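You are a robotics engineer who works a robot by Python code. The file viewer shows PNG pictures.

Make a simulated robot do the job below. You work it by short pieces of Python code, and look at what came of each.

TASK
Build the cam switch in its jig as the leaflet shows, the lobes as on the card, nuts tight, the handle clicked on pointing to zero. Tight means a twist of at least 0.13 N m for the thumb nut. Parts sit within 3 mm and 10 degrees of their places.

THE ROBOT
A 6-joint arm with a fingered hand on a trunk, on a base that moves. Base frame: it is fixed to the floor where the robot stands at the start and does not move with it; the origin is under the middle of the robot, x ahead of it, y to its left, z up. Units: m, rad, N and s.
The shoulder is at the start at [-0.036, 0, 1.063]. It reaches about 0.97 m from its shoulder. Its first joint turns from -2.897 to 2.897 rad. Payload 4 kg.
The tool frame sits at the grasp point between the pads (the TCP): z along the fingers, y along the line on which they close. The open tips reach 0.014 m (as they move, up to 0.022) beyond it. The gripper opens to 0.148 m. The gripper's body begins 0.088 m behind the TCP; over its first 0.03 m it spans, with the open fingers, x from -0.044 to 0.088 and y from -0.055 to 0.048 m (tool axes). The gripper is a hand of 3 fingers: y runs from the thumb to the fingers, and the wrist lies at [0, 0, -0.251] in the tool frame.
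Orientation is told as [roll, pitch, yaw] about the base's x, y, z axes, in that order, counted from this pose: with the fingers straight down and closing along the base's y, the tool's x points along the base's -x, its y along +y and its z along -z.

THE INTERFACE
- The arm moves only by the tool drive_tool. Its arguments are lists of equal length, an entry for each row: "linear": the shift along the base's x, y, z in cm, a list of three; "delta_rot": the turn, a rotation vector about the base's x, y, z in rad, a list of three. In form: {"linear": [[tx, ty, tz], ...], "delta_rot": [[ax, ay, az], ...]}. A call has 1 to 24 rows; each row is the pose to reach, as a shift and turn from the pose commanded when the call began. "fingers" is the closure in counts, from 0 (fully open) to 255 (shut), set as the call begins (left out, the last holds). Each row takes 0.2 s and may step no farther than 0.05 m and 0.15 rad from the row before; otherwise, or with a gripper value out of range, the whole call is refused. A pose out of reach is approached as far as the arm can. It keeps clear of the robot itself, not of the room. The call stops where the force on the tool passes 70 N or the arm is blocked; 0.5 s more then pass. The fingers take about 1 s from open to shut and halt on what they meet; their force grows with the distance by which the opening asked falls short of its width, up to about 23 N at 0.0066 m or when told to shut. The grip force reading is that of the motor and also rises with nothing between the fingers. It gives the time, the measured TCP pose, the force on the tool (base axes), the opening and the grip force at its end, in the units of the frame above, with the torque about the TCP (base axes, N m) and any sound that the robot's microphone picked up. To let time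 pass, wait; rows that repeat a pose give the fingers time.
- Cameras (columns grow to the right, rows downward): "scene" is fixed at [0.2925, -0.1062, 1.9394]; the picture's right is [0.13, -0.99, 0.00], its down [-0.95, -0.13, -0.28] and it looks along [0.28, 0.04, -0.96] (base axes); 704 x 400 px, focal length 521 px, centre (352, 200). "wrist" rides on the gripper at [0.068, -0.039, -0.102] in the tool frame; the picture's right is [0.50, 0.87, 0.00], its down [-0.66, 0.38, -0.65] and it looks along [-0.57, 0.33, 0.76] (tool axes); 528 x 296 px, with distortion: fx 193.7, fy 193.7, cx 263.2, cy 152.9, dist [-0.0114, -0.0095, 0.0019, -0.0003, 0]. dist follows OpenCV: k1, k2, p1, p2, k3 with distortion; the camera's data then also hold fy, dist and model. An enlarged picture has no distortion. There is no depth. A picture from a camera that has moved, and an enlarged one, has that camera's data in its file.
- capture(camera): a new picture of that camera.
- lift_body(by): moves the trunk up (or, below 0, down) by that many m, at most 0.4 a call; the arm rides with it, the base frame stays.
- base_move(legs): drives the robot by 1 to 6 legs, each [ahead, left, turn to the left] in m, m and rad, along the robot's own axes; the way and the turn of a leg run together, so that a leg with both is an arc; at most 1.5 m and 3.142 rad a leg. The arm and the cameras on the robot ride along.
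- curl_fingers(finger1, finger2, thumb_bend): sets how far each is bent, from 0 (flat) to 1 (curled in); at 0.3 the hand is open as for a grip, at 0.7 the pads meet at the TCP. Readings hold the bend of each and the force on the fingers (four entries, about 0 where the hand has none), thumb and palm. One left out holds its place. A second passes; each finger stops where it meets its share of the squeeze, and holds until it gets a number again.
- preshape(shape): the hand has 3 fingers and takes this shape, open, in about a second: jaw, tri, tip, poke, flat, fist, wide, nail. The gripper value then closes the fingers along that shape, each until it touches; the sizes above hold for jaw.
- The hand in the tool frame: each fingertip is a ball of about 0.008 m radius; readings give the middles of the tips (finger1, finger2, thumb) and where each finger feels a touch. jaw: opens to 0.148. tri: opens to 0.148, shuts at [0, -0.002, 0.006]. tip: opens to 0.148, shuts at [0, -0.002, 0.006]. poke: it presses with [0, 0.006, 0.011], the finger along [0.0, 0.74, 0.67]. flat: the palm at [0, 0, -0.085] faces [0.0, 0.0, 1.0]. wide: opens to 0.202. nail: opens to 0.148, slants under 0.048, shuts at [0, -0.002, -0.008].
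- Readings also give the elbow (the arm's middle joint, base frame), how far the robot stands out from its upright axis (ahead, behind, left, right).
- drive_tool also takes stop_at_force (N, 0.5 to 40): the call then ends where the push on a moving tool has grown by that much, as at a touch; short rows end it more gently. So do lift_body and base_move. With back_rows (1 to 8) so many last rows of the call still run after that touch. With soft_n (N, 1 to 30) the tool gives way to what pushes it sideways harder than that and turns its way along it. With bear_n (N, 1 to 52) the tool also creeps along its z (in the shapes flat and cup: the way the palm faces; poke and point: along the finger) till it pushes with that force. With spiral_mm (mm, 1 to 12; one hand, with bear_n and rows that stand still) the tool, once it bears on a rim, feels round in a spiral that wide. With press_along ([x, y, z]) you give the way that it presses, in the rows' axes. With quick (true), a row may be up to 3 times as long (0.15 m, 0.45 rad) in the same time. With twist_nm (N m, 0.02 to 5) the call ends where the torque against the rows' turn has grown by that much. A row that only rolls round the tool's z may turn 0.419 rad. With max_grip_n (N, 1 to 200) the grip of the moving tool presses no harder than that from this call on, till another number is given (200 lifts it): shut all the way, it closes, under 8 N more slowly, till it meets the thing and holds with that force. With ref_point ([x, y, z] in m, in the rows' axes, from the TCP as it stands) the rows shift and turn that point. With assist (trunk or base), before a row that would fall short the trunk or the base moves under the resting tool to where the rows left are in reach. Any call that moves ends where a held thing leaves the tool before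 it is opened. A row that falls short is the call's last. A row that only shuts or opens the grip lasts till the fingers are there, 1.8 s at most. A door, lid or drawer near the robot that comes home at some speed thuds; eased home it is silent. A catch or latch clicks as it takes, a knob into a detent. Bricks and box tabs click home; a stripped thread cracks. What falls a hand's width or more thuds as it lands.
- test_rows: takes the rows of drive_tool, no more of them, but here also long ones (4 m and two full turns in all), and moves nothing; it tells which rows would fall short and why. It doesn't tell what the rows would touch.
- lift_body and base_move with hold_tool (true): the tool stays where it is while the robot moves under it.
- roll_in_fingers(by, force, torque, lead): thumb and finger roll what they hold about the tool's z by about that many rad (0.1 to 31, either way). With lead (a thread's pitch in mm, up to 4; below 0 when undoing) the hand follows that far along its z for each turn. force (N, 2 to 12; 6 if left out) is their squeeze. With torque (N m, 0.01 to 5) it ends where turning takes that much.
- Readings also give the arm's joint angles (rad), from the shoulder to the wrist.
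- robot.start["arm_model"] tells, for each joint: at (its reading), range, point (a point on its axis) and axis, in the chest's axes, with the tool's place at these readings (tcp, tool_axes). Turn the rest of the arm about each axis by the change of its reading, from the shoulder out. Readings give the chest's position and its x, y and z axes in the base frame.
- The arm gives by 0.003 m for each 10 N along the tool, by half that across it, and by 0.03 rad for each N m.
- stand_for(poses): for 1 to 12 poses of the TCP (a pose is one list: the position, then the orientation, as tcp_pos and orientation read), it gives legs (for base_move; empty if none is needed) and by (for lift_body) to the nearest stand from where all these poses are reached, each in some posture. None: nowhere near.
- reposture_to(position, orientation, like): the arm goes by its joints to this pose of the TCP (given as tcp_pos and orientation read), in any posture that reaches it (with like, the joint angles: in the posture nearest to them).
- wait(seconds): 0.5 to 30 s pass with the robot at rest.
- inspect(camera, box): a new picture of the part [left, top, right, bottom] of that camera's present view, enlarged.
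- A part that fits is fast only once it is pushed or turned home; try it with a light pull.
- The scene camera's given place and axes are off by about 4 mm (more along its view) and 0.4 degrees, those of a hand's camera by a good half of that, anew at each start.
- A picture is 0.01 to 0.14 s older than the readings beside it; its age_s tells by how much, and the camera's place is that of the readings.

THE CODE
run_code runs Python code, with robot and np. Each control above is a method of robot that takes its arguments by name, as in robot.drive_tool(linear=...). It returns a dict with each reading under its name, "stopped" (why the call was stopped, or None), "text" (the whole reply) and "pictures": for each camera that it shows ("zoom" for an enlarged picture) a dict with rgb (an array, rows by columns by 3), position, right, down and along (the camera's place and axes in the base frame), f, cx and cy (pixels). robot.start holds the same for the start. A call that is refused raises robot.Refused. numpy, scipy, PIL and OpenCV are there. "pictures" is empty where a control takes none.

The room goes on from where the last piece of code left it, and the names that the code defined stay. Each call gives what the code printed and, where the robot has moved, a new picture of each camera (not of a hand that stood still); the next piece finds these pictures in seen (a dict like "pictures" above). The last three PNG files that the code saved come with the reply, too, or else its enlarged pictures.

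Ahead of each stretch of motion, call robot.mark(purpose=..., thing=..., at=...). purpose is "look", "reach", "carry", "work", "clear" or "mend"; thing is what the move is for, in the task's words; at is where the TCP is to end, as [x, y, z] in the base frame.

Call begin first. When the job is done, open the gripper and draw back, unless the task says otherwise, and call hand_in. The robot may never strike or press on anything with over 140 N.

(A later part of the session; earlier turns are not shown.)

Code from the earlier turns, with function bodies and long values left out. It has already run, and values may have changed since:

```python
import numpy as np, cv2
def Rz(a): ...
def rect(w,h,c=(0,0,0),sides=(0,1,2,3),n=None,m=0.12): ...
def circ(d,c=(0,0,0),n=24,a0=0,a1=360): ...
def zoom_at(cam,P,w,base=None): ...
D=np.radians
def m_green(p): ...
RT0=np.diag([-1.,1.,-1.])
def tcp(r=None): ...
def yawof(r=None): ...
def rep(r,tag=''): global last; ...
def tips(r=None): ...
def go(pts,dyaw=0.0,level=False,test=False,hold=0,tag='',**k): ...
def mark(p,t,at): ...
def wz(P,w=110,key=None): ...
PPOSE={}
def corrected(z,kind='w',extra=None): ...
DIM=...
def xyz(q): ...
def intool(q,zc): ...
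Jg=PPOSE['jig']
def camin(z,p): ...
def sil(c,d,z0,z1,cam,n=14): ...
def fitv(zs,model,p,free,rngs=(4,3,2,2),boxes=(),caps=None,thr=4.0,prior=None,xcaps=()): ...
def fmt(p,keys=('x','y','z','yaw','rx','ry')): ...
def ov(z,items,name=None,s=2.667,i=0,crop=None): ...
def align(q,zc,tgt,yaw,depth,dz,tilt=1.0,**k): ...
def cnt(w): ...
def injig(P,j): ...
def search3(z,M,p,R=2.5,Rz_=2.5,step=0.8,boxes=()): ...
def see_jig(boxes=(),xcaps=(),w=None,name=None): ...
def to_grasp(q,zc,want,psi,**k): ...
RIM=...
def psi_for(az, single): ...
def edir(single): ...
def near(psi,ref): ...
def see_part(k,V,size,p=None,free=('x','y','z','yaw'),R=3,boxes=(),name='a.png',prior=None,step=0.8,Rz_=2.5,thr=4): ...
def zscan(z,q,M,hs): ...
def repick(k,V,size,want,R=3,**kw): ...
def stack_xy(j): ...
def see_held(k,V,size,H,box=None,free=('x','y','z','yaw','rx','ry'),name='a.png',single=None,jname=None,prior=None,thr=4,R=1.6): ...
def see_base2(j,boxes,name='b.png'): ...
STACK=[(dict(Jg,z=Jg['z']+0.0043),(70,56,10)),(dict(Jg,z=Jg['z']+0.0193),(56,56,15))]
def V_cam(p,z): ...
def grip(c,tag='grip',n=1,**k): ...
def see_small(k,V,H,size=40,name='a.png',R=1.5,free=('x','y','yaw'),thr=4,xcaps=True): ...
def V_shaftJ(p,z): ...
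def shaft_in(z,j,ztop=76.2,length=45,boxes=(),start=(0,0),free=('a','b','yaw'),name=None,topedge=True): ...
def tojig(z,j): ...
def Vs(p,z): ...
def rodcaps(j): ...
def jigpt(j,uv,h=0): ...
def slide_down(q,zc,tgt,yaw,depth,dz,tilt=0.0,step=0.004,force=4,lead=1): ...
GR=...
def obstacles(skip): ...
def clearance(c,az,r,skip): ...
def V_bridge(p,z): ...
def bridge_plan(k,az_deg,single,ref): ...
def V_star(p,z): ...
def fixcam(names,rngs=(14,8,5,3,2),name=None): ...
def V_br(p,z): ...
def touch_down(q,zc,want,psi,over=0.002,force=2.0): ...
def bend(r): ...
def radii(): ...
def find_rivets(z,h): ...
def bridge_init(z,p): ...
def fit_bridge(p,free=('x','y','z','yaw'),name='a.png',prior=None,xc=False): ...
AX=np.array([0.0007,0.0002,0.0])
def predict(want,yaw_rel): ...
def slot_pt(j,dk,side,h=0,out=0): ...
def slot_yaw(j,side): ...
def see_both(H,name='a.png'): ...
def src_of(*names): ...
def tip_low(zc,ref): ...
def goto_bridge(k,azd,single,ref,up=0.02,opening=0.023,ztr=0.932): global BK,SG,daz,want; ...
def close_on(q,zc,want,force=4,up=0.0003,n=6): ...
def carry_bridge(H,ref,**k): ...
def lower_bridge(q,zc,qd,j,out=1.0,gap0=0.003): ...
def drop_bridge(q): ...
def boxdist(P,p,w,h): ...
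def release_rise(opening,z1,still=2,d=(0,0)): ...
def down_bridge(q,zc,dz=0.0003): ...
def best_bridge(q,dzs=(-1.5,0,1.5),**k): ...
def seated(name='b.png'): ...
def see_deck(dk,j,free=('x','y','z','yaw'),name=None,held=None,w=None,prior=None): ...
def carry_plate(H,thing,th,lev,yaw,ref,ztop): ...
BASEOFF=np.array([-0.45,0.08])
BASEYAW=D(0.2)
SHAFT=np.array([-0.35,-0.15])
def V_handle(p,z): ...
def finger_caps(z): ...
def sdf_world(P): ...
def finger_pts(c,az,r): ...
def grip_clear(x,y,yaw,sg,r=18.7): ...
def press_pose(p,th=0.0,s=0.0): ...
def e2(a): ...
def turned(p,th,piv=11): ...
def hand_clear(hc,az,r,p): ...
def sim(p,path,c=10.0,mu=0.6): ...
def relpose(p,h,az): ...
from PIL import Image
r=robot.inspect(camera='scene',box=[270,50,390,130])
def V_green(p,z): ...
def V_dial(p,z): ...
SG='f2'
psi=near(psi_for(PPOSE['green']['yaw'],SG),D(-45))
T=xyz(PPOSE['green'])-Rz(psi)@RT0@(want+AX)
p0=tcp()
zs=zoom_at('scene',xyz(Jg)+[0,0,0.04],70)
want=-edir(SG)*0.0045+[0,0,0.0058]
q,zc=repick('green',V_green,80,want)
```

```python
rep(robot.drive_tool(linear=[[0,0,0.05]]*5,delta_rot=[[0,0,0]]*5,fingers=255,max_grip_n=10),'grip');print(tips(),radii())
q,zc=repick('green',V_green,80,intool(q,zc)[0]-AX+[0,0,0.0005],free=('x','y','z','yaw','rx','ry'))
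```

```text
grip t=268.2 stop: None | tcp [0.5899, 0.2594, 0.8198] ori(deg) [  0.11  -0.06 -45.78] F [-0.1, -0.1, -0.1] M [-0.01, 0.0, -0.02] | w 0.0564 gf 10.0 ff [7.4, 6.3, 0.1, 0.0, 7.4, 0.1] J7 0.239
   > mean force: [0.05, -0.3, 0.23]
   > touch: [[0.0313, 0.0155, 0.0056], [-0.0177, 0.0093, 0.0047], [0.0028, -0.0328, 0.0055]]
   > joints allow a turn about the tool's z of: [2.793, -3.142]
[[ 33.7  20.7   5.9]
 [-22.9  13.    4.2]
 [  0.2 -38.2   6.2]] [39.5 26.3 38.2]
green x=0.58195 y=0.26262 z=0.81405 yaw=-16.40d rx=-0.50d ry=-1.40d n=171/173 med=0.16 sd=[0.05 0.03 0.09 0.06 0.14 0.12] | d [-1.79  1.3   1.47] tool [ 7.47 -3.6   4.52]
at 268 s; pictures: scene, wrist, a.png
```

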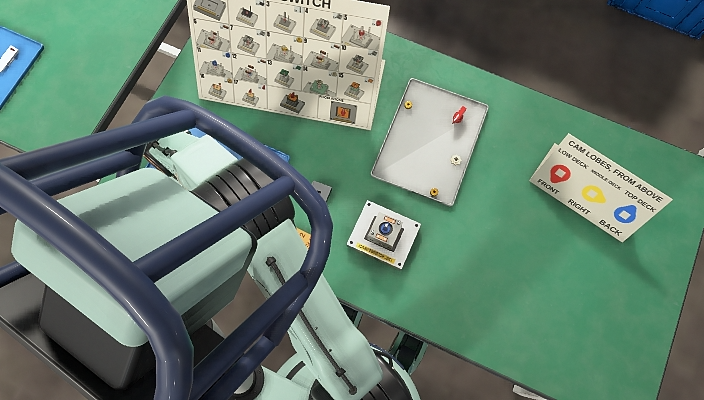

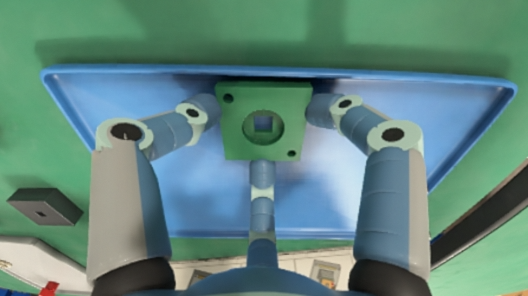

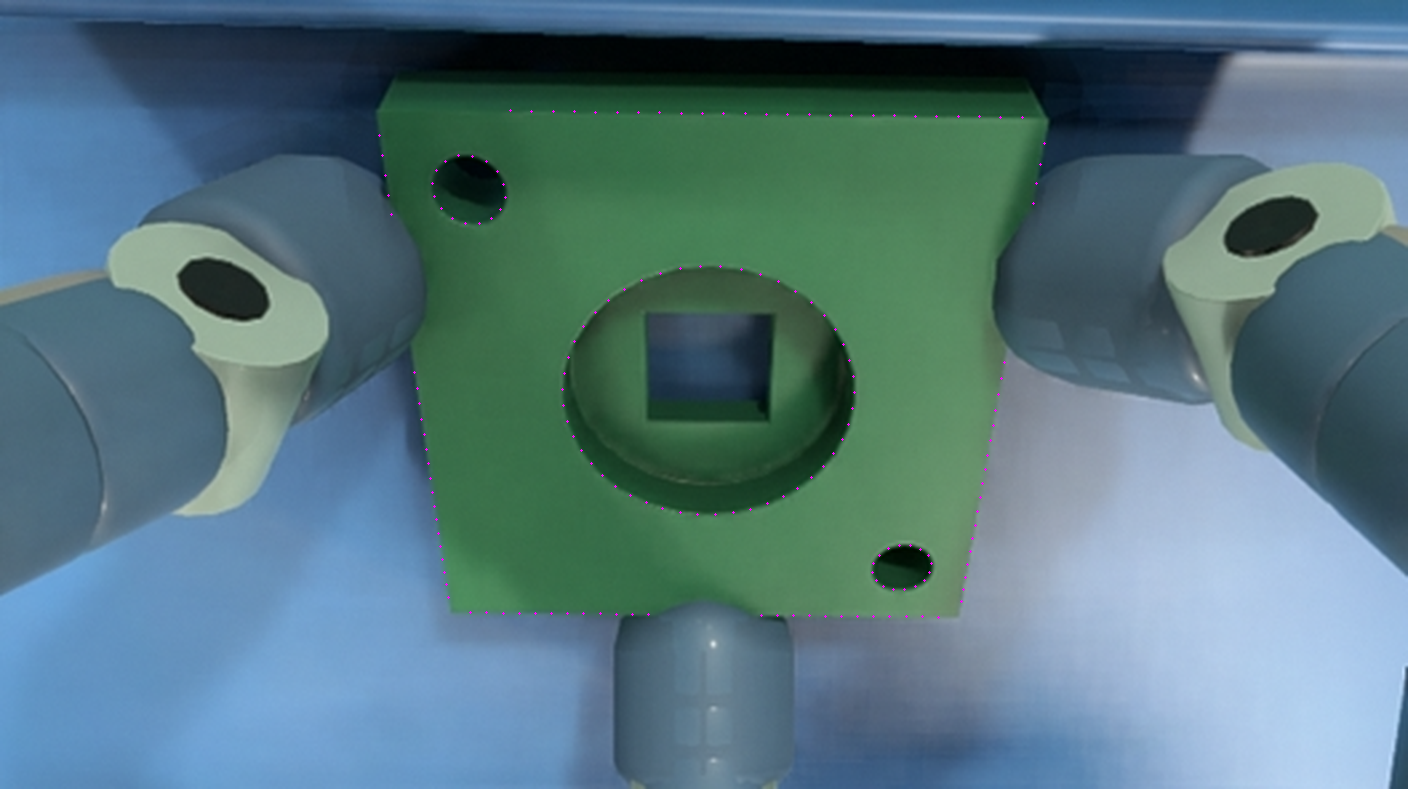

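```python
H=intool(q,zc)
carry_plate(H,'green plate',10,59.4,Jg['yaw']+BASEYAW,-137,0.9225)
q,j,zc=see_held('green',V_green,80,H,(56,56,10),single='f2');print(tips(),radii())
pb=see_base2(j,STACK[1:]+[(q,(56,56,10))])
```

```text
[ 0.5407 -0.1545  0.927 ] -136.04125059261446
 t=272.0 stop: None | tcp [0.5402, -0.1527, 0.9278] ori(deg) [  -0.06   -0.17 -136.02] F [0.3, -0.2, -0.9] M [-0.01, -0.03, 0.01] | w 0.056 gf 10.6 ff [9.2, 4.2, 0.0, 0.0, 9.9, 0.0] J7 0.819
   > touch: [[0.0309, 0.0145, 0.0049], [-0.0185, 0.0095, 0.0064], [0.0029, -0.0335, 0.0059]]
   > joints allow a turn about the tool's z of: [2.094, -3.84]
jig x=0.54435 y=-0.14595 z=0.82579 yaw=-106.96d n=127/128 med=0.14 sd=[0.04 0.04 0.13 0.04]
green x=0.54343 y=-0.14460 z=0.92325 yaw=-105.77d rx=-0.58d ry=0.33d n=176/176 med=0.10 sd=[0.03 0.05 0.08 0.06 0.11 0.13] tool [ 7.82 -4.03  4.82]
  in jig [-1.03 -1.28 97.46] yaw 1.18
[[ 33.3  19.    6.4]
 [-23.2  12.8   5.5]
 [  0.2 -38.2   6.2]] [38.3 26.5 38.2]
base x=0.54796 y=-0.14352 z=0.83009 yaw=-102.01d rx=0.21d ry=-0.60d n=15/17 med=0.09 sd=[1.25 1.15 2.52 1.39 0.51] in jig [-3.38  2.74  4.3 ] yaw 4.9414345492183545
at 272 s; pictures: scene, wrist, a.png, b.png
```

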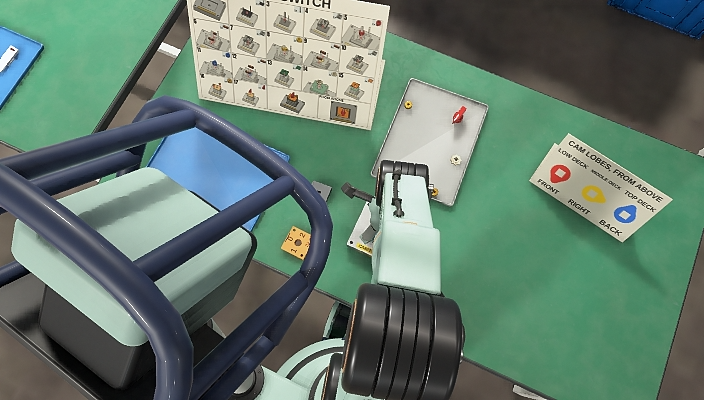

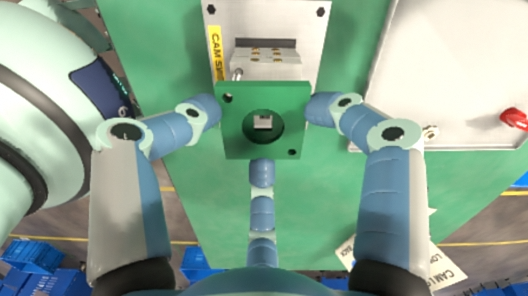

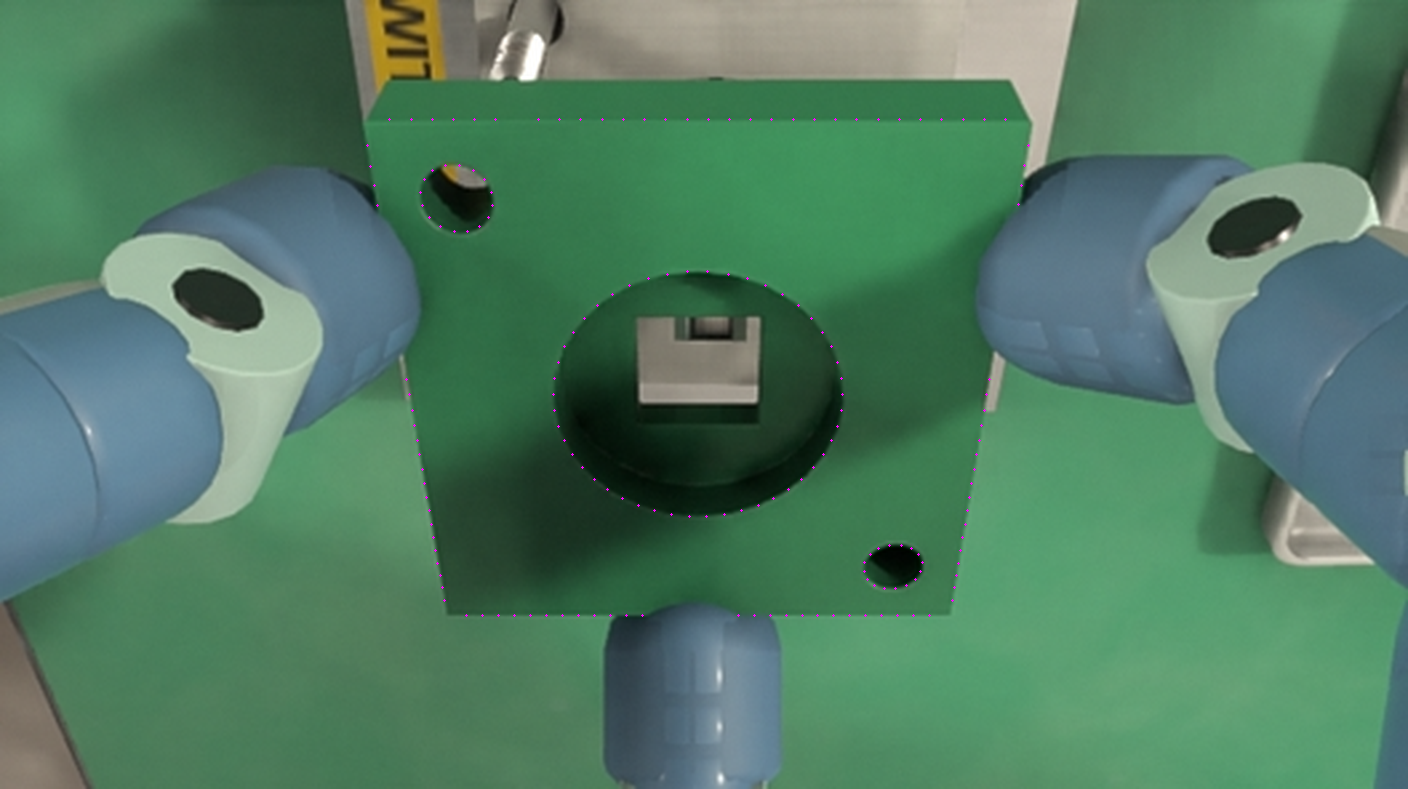

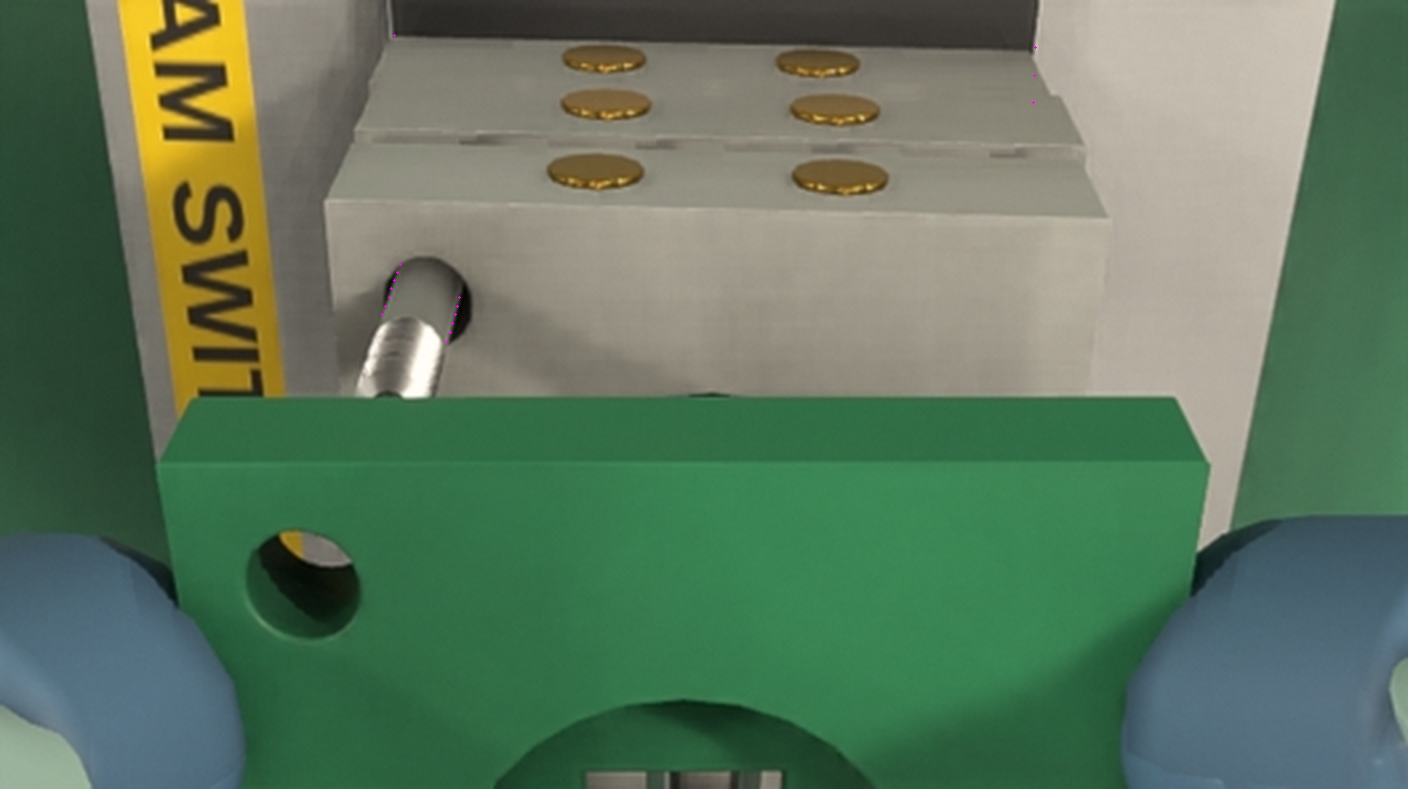

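```python
H=intool(q,zc)
align(q,zc,stack_xy(j),j['yaw']+D(0.2) if abs(BASEYAW)>0.1 else j['yaw']+BASEYAW,10,-0.0135,n=4,front=0.4,stop_at_force=4)
q,j,zc=see_held('green',V_green,80,H,(56,56,10),single='f2');print(tips(),radii(),BASEYAW,BASEOFF)
def see_rod(j,boxes,sg=-1,z0=50,z1=58,d=4.7,name='b.png'):
    c=stack_xy(j);P=c+Rz(j['yaw'])@np.array([sg*.021,sg*.021,0.06]);zb=corrected(wz(P,88))
    p=dict(x=P[0],y=P[1],z=j['z'],yaw=j['yaw'],rx=0,ry=0)
    def V(p,z): return sil((0,0),d,z0,z1,camin(z,p),30)
    p=fitv(zb,V,p,('x','y'),rngs=(6,4,3),boxes=boxes,prior={'x':0.001,'y':0.001});print('rod',fmt(p),injig(xyz(p),j)[:2]-sg*21)
    ov(zb,[(V,p)],name);return p
pr=see_rod(j,[(q,(56,56,10))])
```

```text
nudge mm [  0.96  -0.95 -13.6 ] deg [ 0.58 -0.33 -0.98]
 t=273.2 stop: None | tcp [0.5401, -0.1529, 0.913] ori(deg) [  -0.17    0.46 -136.88] F [0.3, 0.2, 0.0] M [-0.04, 0.01, -0.03] | w 0.0559 gf 9.9 ff [9.2, 4.2, 0.0, 0.0, 9.7, 0.1] J7 0.813
   > touch: [[0.0308, 0.0138, 0.0059], [-0.0185, 0.0092, 0.0066], [0.0026, -0.0336, 0.0058]]
   > joints allow a turn about the tool's z of: [2.094, -3.84]
jig x=0.54524 y=-0.14599 z=0.82635 yaw=-106.99d n=147/150 med=0.21 sd=[0.04 0.04 0.12 0.04]
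green x=0.54600 y=-0.14607 z=0.90942 yaw=-106.80d rx=0.27d ry=-0.35d n=165/167 med=0.16 sd=[0.03 0.05 0.09 0.06 0.12 0.14] tool [ 7.81 -4.08  4.84]
  in jig [-0.14  0.74 83.07] yaw 0.19
[[ 33.3  19.    6.4]
 [-23.2  12.8   5.5]
 [  0.2 -38.2   6.2]] [38.3 26.5 38.2] 0.003490658503988659 [-0.45  0.08]
rod x=0.53279 y=-0.11823 z=0.82635 yaw=-106.99d rx=0.00d ry=0.00d n=50/55 med=0.10 sd=[0.13 0.15] [-1.91  0.97]
at 273 s; pictures: scene, wrist, a.png, b.png
```

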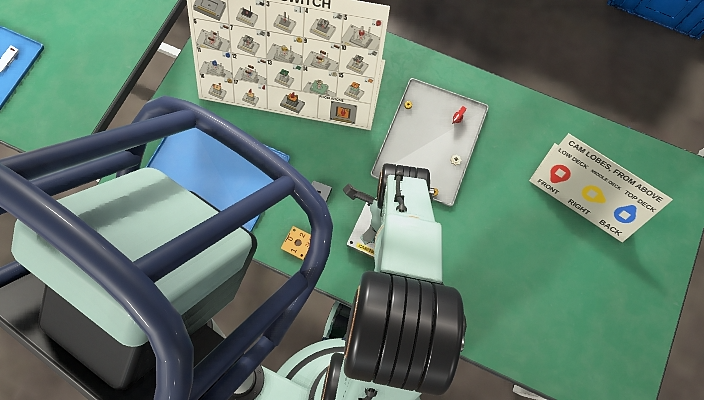

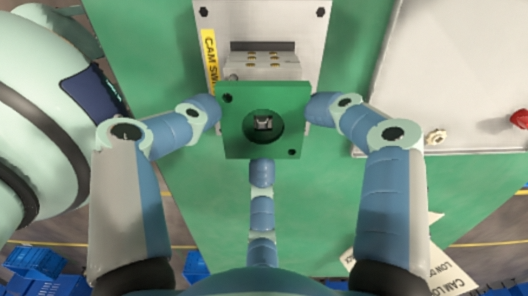

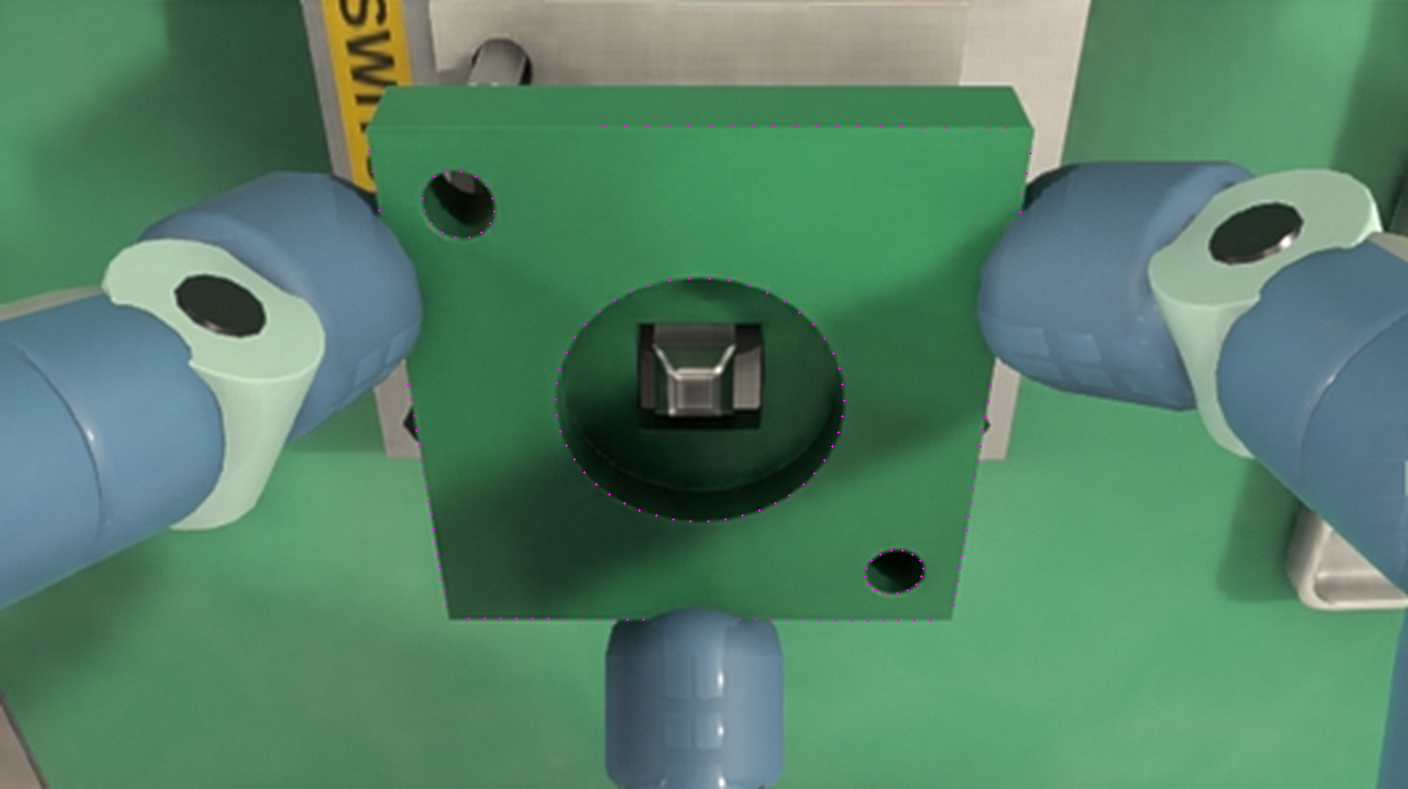

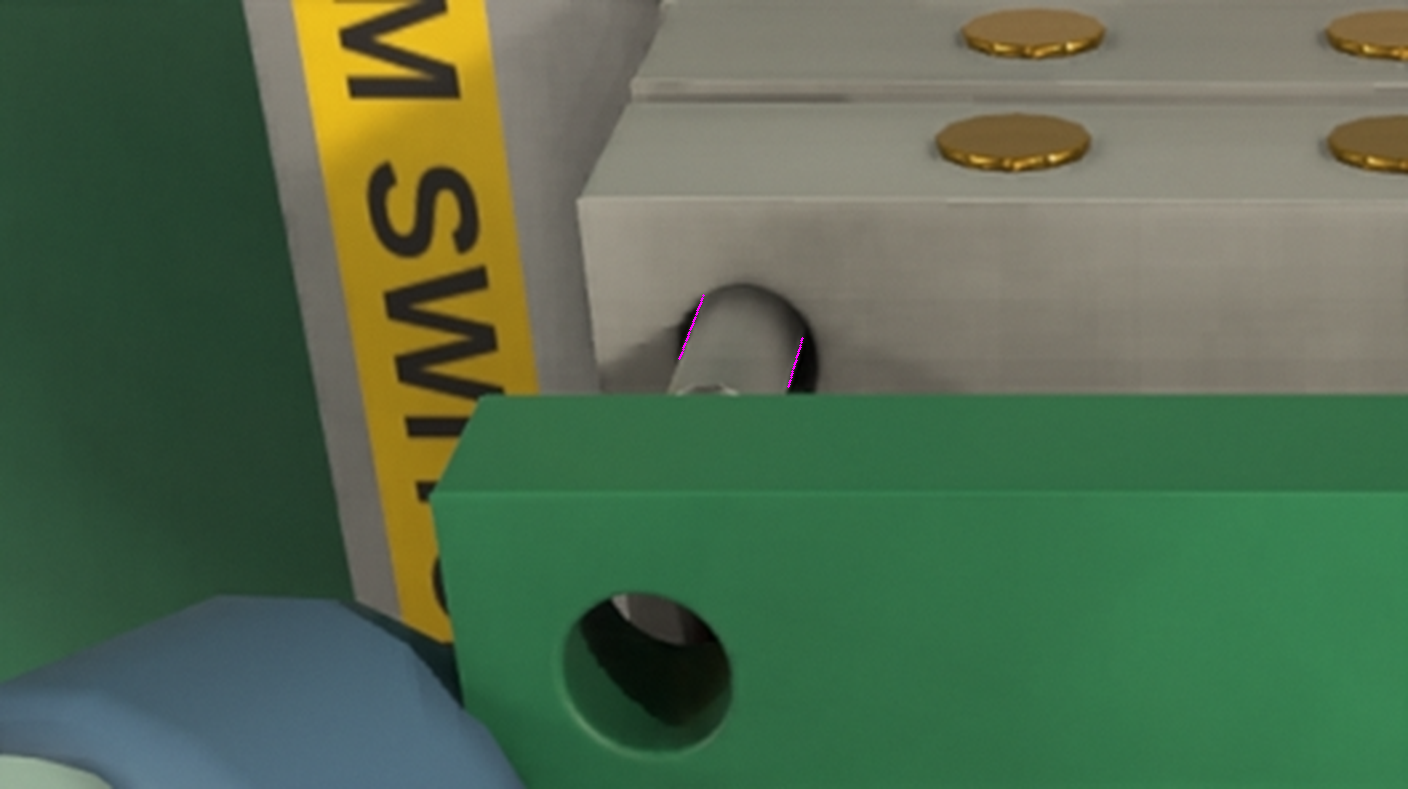

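```python
H=intool(q,zc)
tg=jigpt(j,[-0.4,0.2])
slide_down(q,zc,tg,j['yaw']+BASEYAW,10,-0.0245,step=0.003,force=4,lead=2)
q,j,zc=see_held('green',V_green,80,H,(56,56,10),single='f2');print(tips(),radii())
```

```text
side mm [-0.5   0.36 -0.  ] deg [-0.    0.    0.01]
 t=276.3 stop: stopped in row 11: the force on the tool changed by as much as was asked; the commanded pose now lies on the row's line, as far along as the tool got | tcp [0.5373, -0.1569, 0.8936] ori(deg) [  -0.34    0.29 -136.48] F [-9.4, -6.5, 25.9] M [-0.13, 0.27, 0.35] | w 0.0424 gf 9.9 ff [0.1, 0.0, 0.1, 0.1, 0.0, 0.0] J7 0.805
   > joints allow a turn about the tool's z of: [2.094, -3.84]
   > stopped in row 11: the force on the tool changed by as much as was asked; the commanded pose now lies on the row's line, as far along as the tool got
jig x=0.54471 y=-0.14587 z=0.82602 yaw=-106.85d n=109/109 med=0.11 sd=[0.06 0.06 0.1  0.07]
green x=0.53880 y=-0.14352 z=0.88424 yaw=-106.61d rx=-0.52d ry=-0.22d n=48/63 med=0.25 sd=[0.1  0.12 0.26 0.25 0.29 0.44] tool [11.22 -8.14 10.56]
  in jig [-0.54 -6.34 58.22] yaw 0.24
[[ 16.6  10.5   1. ]
 [-16.3   9.2   2.7]
 [  0.4 -26.8   3.9]] [19.6 18.7 26.8]
at 277 s; pictures: scene, wrist, a.png
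```

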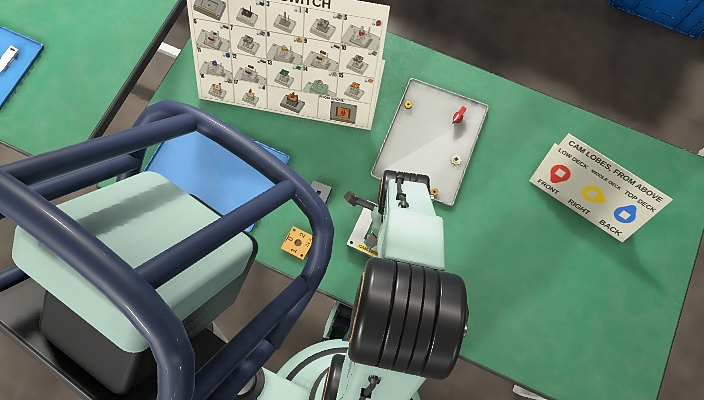

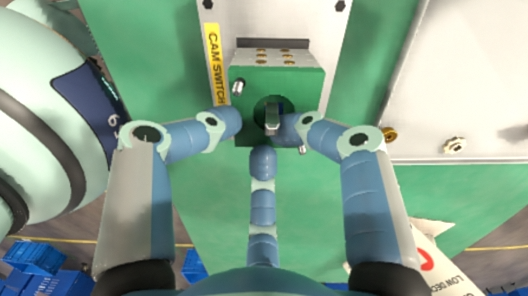

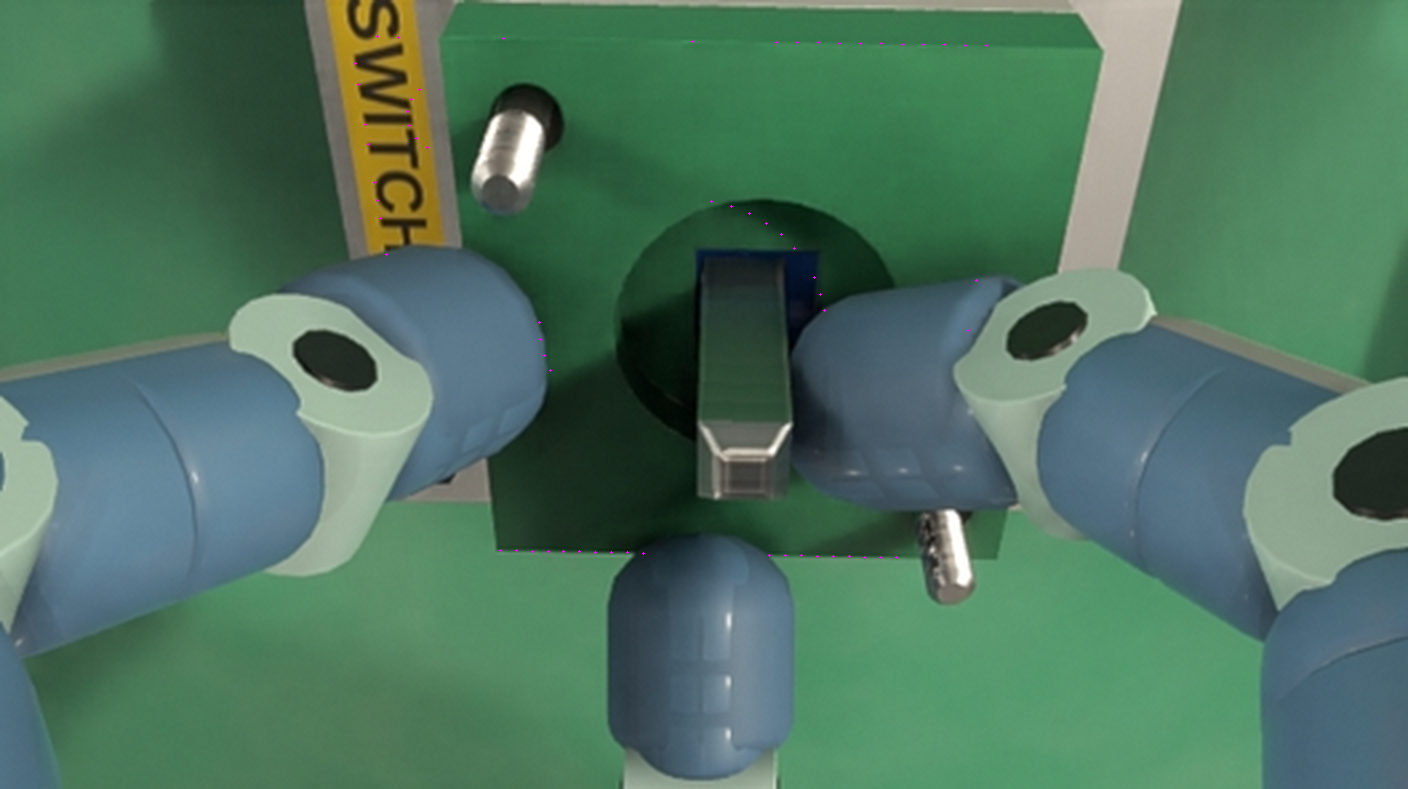

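```python
mark('clear','green plate',[0.540,-0.153,0.93])
rep(robot.drive_tool(linear=[[0,0,z] for z in (0.6,1.1,1.6,2.3,3.2,4.0,4.4)],delta_rot=[[0,0,0]]*7,fingers=cnt(0.05)),'rise');print(tips(),radii())
j,zJ=see_jig(STACK+[(dict(PPOSE['green'],x=Jg['x'],y=Jg['y'],z=Jg['z']+0.0594,yaw=Jg['yaw']),(56,56,10))],rodcaps(Jg))
c=jigpt(j,[0,0],59.4);p=dict(PPOSE['green'],x=c[0],y=c[1],z=c[2],yaw=j['yaw'],rx=0,ry=0)
q,zc=see_part('green',V_green,80,p=p,free=('x','y','z','yaw','rx','ry'))
print(injig(xyz(q),j),np.degrees(q['yaw']-j['yaw']))
```

```text
rise t=278.8 stop: None | tcp [0.5405, -0.1532, 0.9342] ori(deg) [  -0.06    0.52 -136.94] F [-0.2, -0.9, 0.3] M [-0.01, 0.0, 0.0] | w 0.0498 gf 0.0 ff [0.0, 0.0, 0.1, 0.1, 0.0, 0.0] J7 0.812
   > joints allow a turn about the tool's z of: [2.094, -3.84]
[[ 28.   16.5   5.8]
 [-28.1  15.5   6.2]
 [ -0.4 -33.1   6.1]] [32.5 32.1 33.1]
jig x=0.54490 y=-0.14626 z=0.82642 yaw=-106.83d n=127/128 med=0.08 sd=[0.05 0.06 0.12 0.07]
green x=0.54631 y=-0.14565 z=0.88551 yaw=-106.85d rx=0.09d ry=0.07d n=163/174 med=0.13 sd=[0.02 0.04 0.1  0.07 0.13 0.2 ] | d [ 1.41  0.62 -0.31] tool [ 9.14 -2.49 48.82]
[-1.    1.17 59.09] -0.02210005162014259
at 279 s; pictures: scene, wrist, a.png
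```

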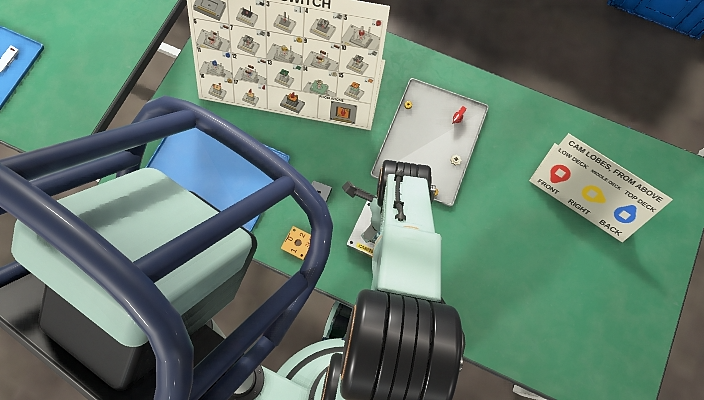

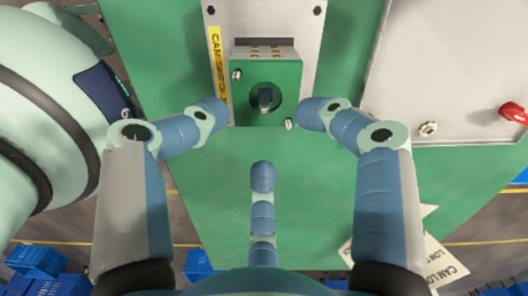

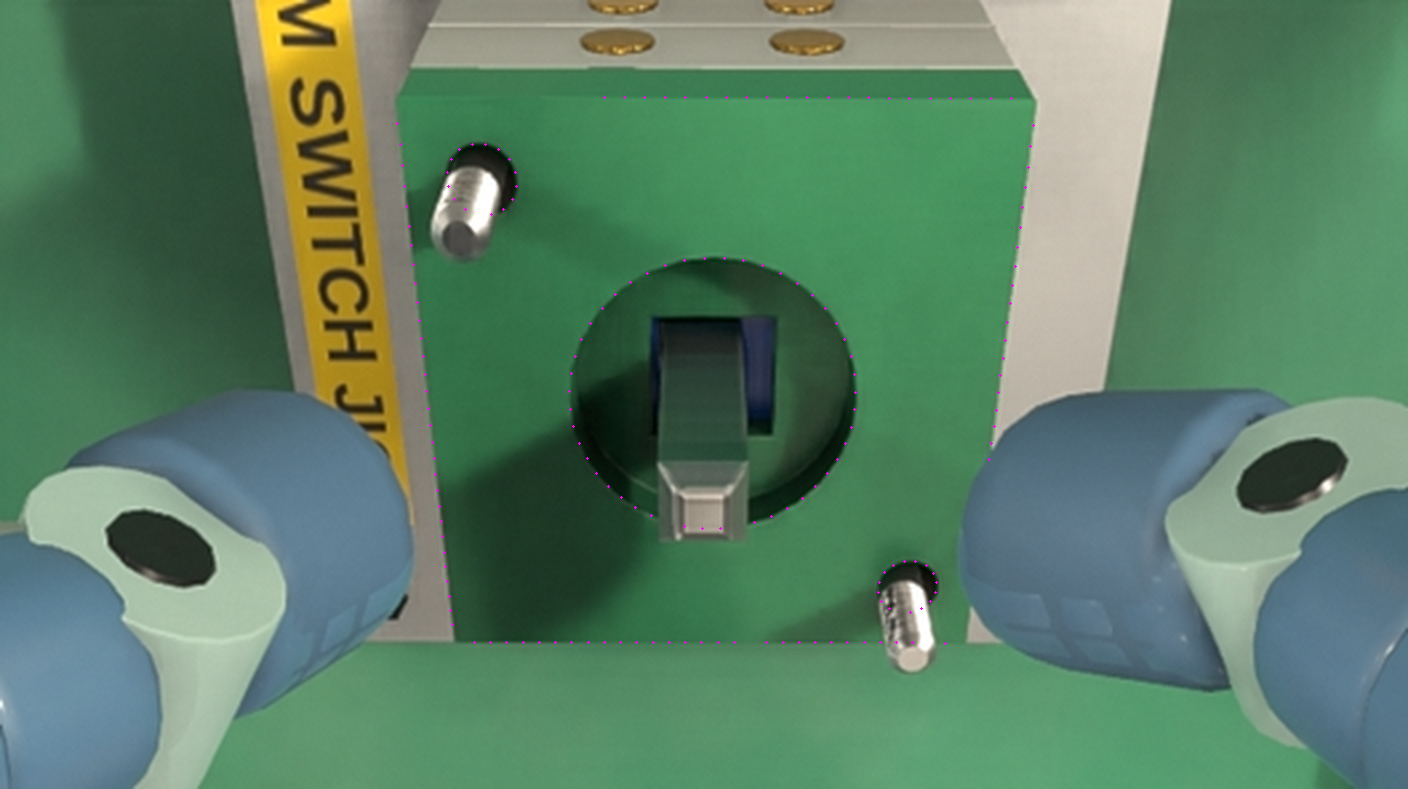

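```python
GRN=dict(q);GOFF=injig(xyz(q),j)[:2]
qs=dict(PPOSE['green'],x=Jg['x'],y=Jg['y'],z=Jg['z']+0.0592,yaw=Jg['yaw']);STACK.append((qs,(56,56,10)))
zs=corrected(wz(jigpt(j,[0,0],70),88))
ps=shaft_in(zs,j,ztop=79,length=22,start=SHAFT,name='a.png')
def see_rodtops(j,sgs=(-1,1),zlo=62,name='b.png',boxes=(),free=('x','y')):
    out={}
    for sg in sgs:
        P=jigpt(j,np.array([21*sg,21*sg])+BASEOFF,71.4);zb=corrected(wz(P-[0,0,0.004],88))
        p=dict(x=P[0],y=P[1],z=P[2],yaw=0,rx=0,ry=0,d=5.0,dt=2.9)
        def V(p,z): return np.vstack([sil((0,0),p['d'],zlo-71.4,-2.0,camin(z,p),20),circ(p['dt'],n=20)])
        p=search3(zb,V(p,zb),p,R=1.5,Rz_=0,step=0.25,boxes=boxes)
        p=fitv(zb,V,p,free+('d','dt'),rngs=(5,4,3),boxes=boxes);o=injig(xyz(p),j);print('rod',sg,fmt(p,('d','dt')),o-[21*sg,21*sg,0])
        out[sg]=p
        if name: ov(zb,[(V,p)],name if sg<0 else 'c.png')
    return out
RT=see_rodtops(j)
print(STACK)
```

```text
shaft a=-0.68 b=0.14 t=0.00 n=57/58 med=0.30 sd=[0.03 0.08 0.99]
rod -1 d=4.96 dt=2.93 n=46/55 med=0.18 sd=[0.02 0.02 0.04 0.04] [-0.13  0.35 71.4 ]
rod 1 d=4.83 dt=2.93 n=58/60 med=0.14 sd=[0.01 0.03 0.03 0.06] [ 0.03  0.48 71.4 ]
[({'x': np.float64(0.5434066629473862), 'y': np.float64(-0.14716289216077555), 'z': np.float64(0.8286896917747592), 'yaw': np.float64(-1.8646467611799404), 'W': 130, 'H': 110, 'pw': 71.4, 'ph': 57.0}, (70, 56, 10)), ({'x': np.float64(0.5434066629473862), 'y': np.float64(-0.14716289216077555), 'z': np.float64(0.8436896917747592), 'yaw': np.float64(-1.8646467611799404), 'W': 130, 'H': 110, 'pw': 71.4, 'ph': 57.0}, (56, 56, 15)), ({'x': np.float64(0.5434066629473862), 'y': np.float64(-0.14716289216077555), 'z': np.float64(0.8586896917747592), 'yaw': np.float64(-1.8646467611799404), 'W': 130, 'H': 110, 'pw': 71.4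, 'ph': 57.0}, (56, 56, 15)), ({'x': np.float64(0.5434066629473862), 'y': np.float64(-0.14716289216077555), 'z': np.float64(0.8736896917747592), 'yaw': np.float64(-1.8646467611799404), 'W': 130, 'H': 110, 'pw': 71.4, 'ph': 57.0}, (56, 56, 15)), ({'x': np.float64(0.5434066629473862), 'y': np.float64(-0.14716289216077555), 'z': np.float64(0.8835896917747592), 'yaw': np.float64(-1.8646467611799404), 'W': 56, 'd': 28.1, 'hd': 6.25, 'r': 21}, (56, 56, 10))]
at 279 s; pictures: a.png, b.png, c.png
```

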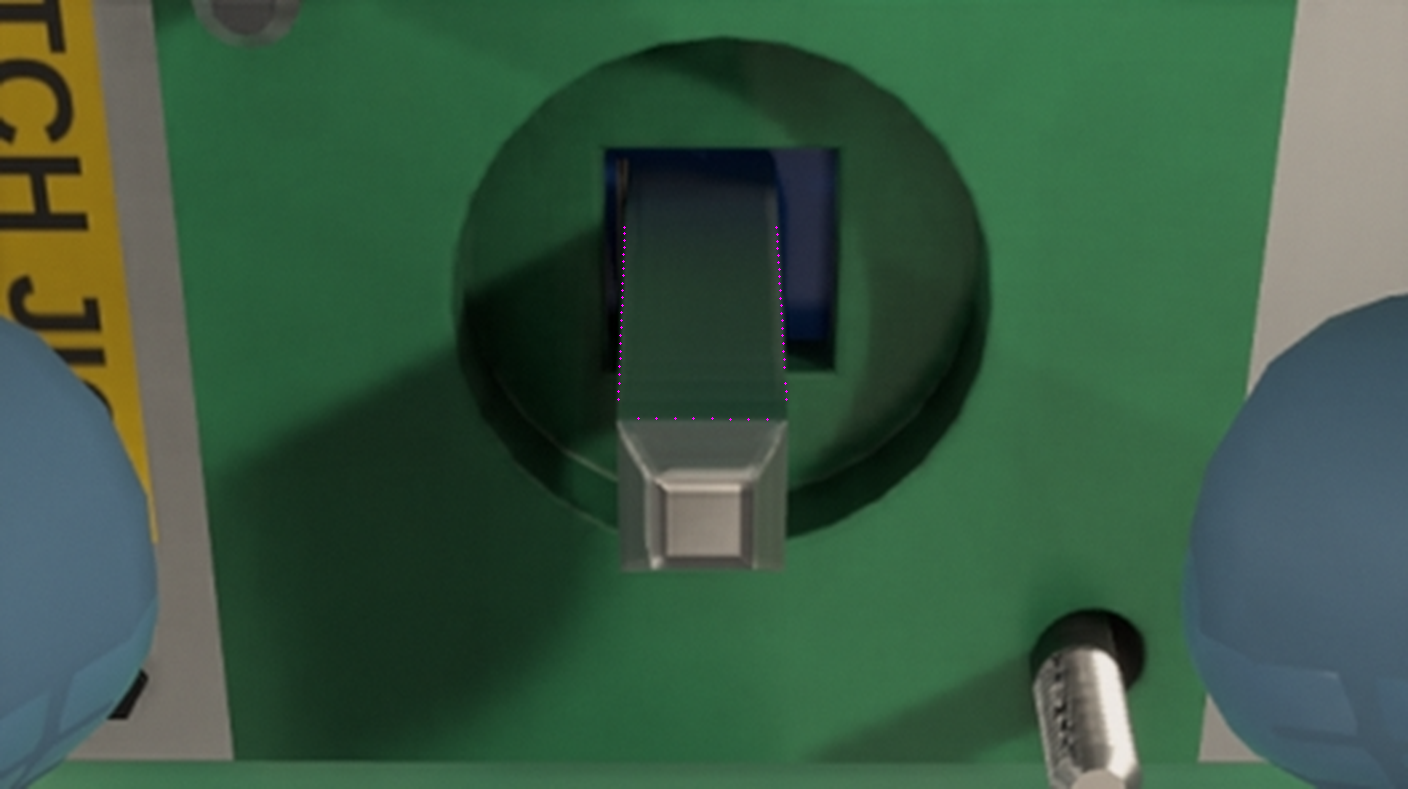

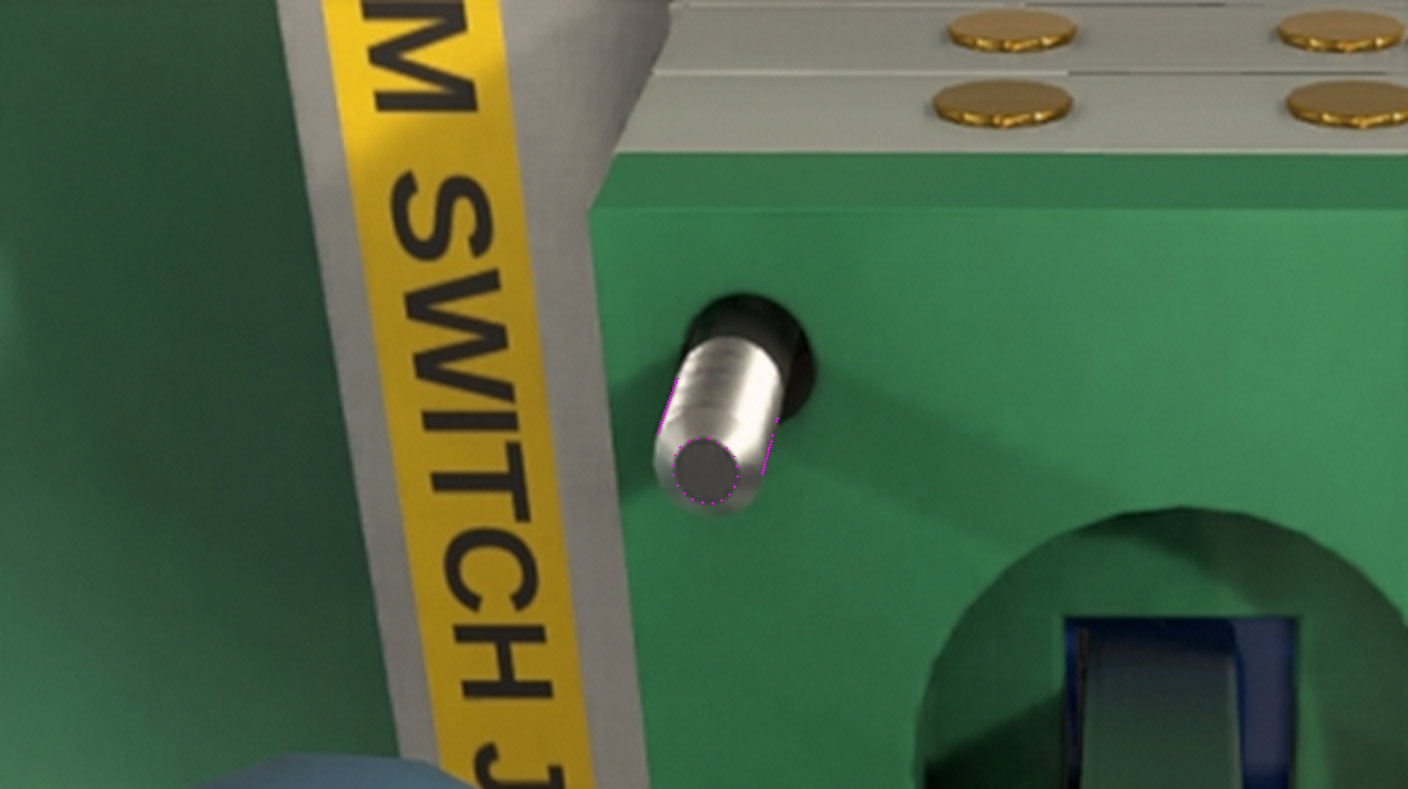

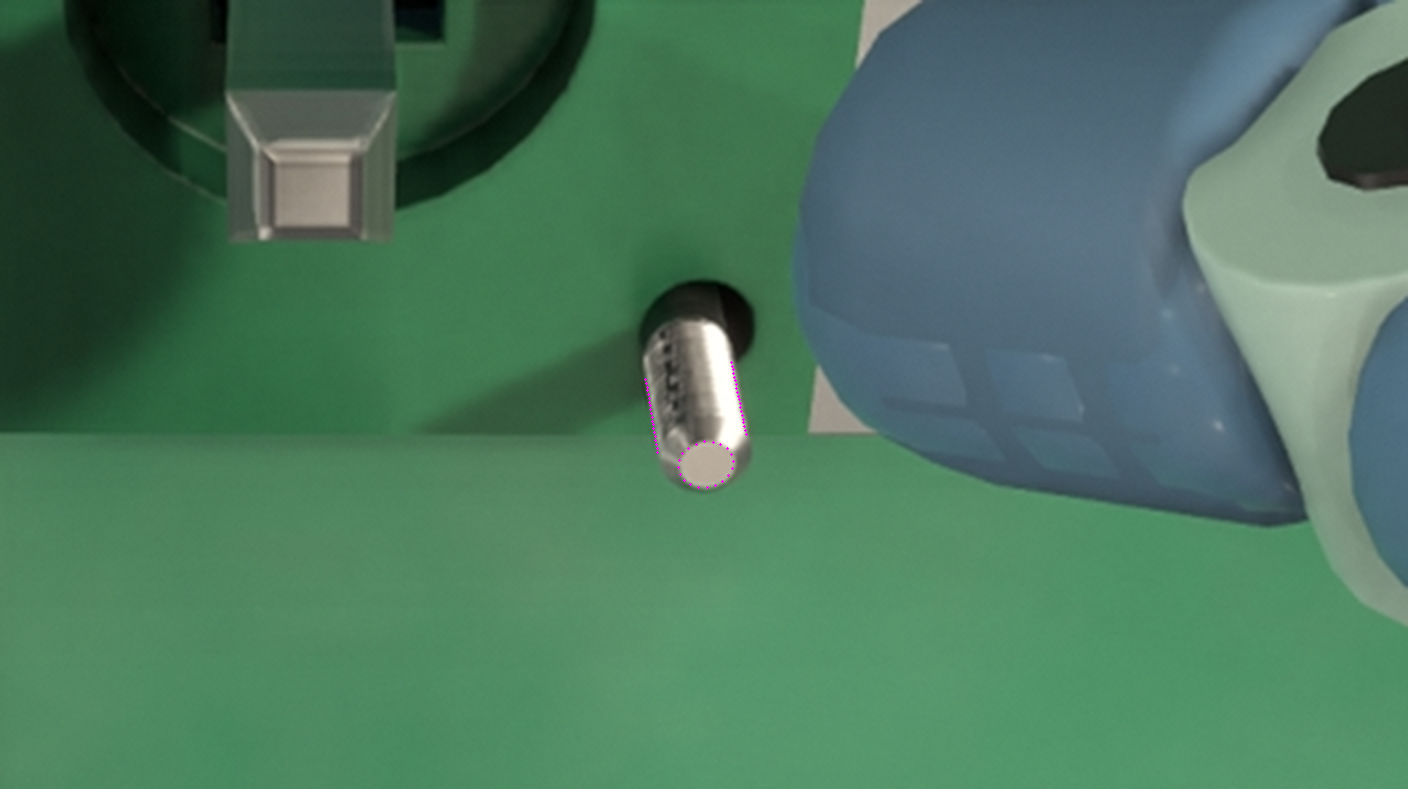

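```python
BASEOFF=np.array([-0.1,0.35]);SHAFT=np.array([-0.5,0.05])
psi=D(-89.7);want=np.array([0,0,0.006])
T=xyz(PPOSE['star'])-Rz(psi)@RT0@(want+AX);mark('reach','star wheel',T);p0=tcp()
go([[p0[0]+0.05,p0[1]-0.035,0.935],[T[0]-0.01,T[1]+0.007,0.90],T+[0,0,0.022]],dyaw=psi-yawof(),level=True,fingers=cnt(0.034),rad=0.04,yspan=(0.05,0.85),v=0.04)
q,zc=see_part('star',V_star,30,R=3,step=0.5)
```

```text
t=281.2 stop: None | tcp [0.7447, -0.2925, 0.8406] ori(deg) [ -0.17   0.   -89.61] F [0.5, 0.6, -0.6] M [-0.02, 0.0, 0.0] | w 0.0349 gf 0.1 ff [0.0, 0.0, 0.0, 0.0, 0.0, 0.0] J7 -0.304
   > joints allow a turn about the tool's z of: [3.316, -2.618]
star x=0.74438 y=-0.28975 z=0.81334 yaw=45.25d n=69/76 med=0.26 sd=[0.09 0.16 0.29 0.44] | d [0.14 1.62 1.83] tool [ 3.67 -0.49 25.99]
at 281 s; pictures: scene, wrist, a.png
```

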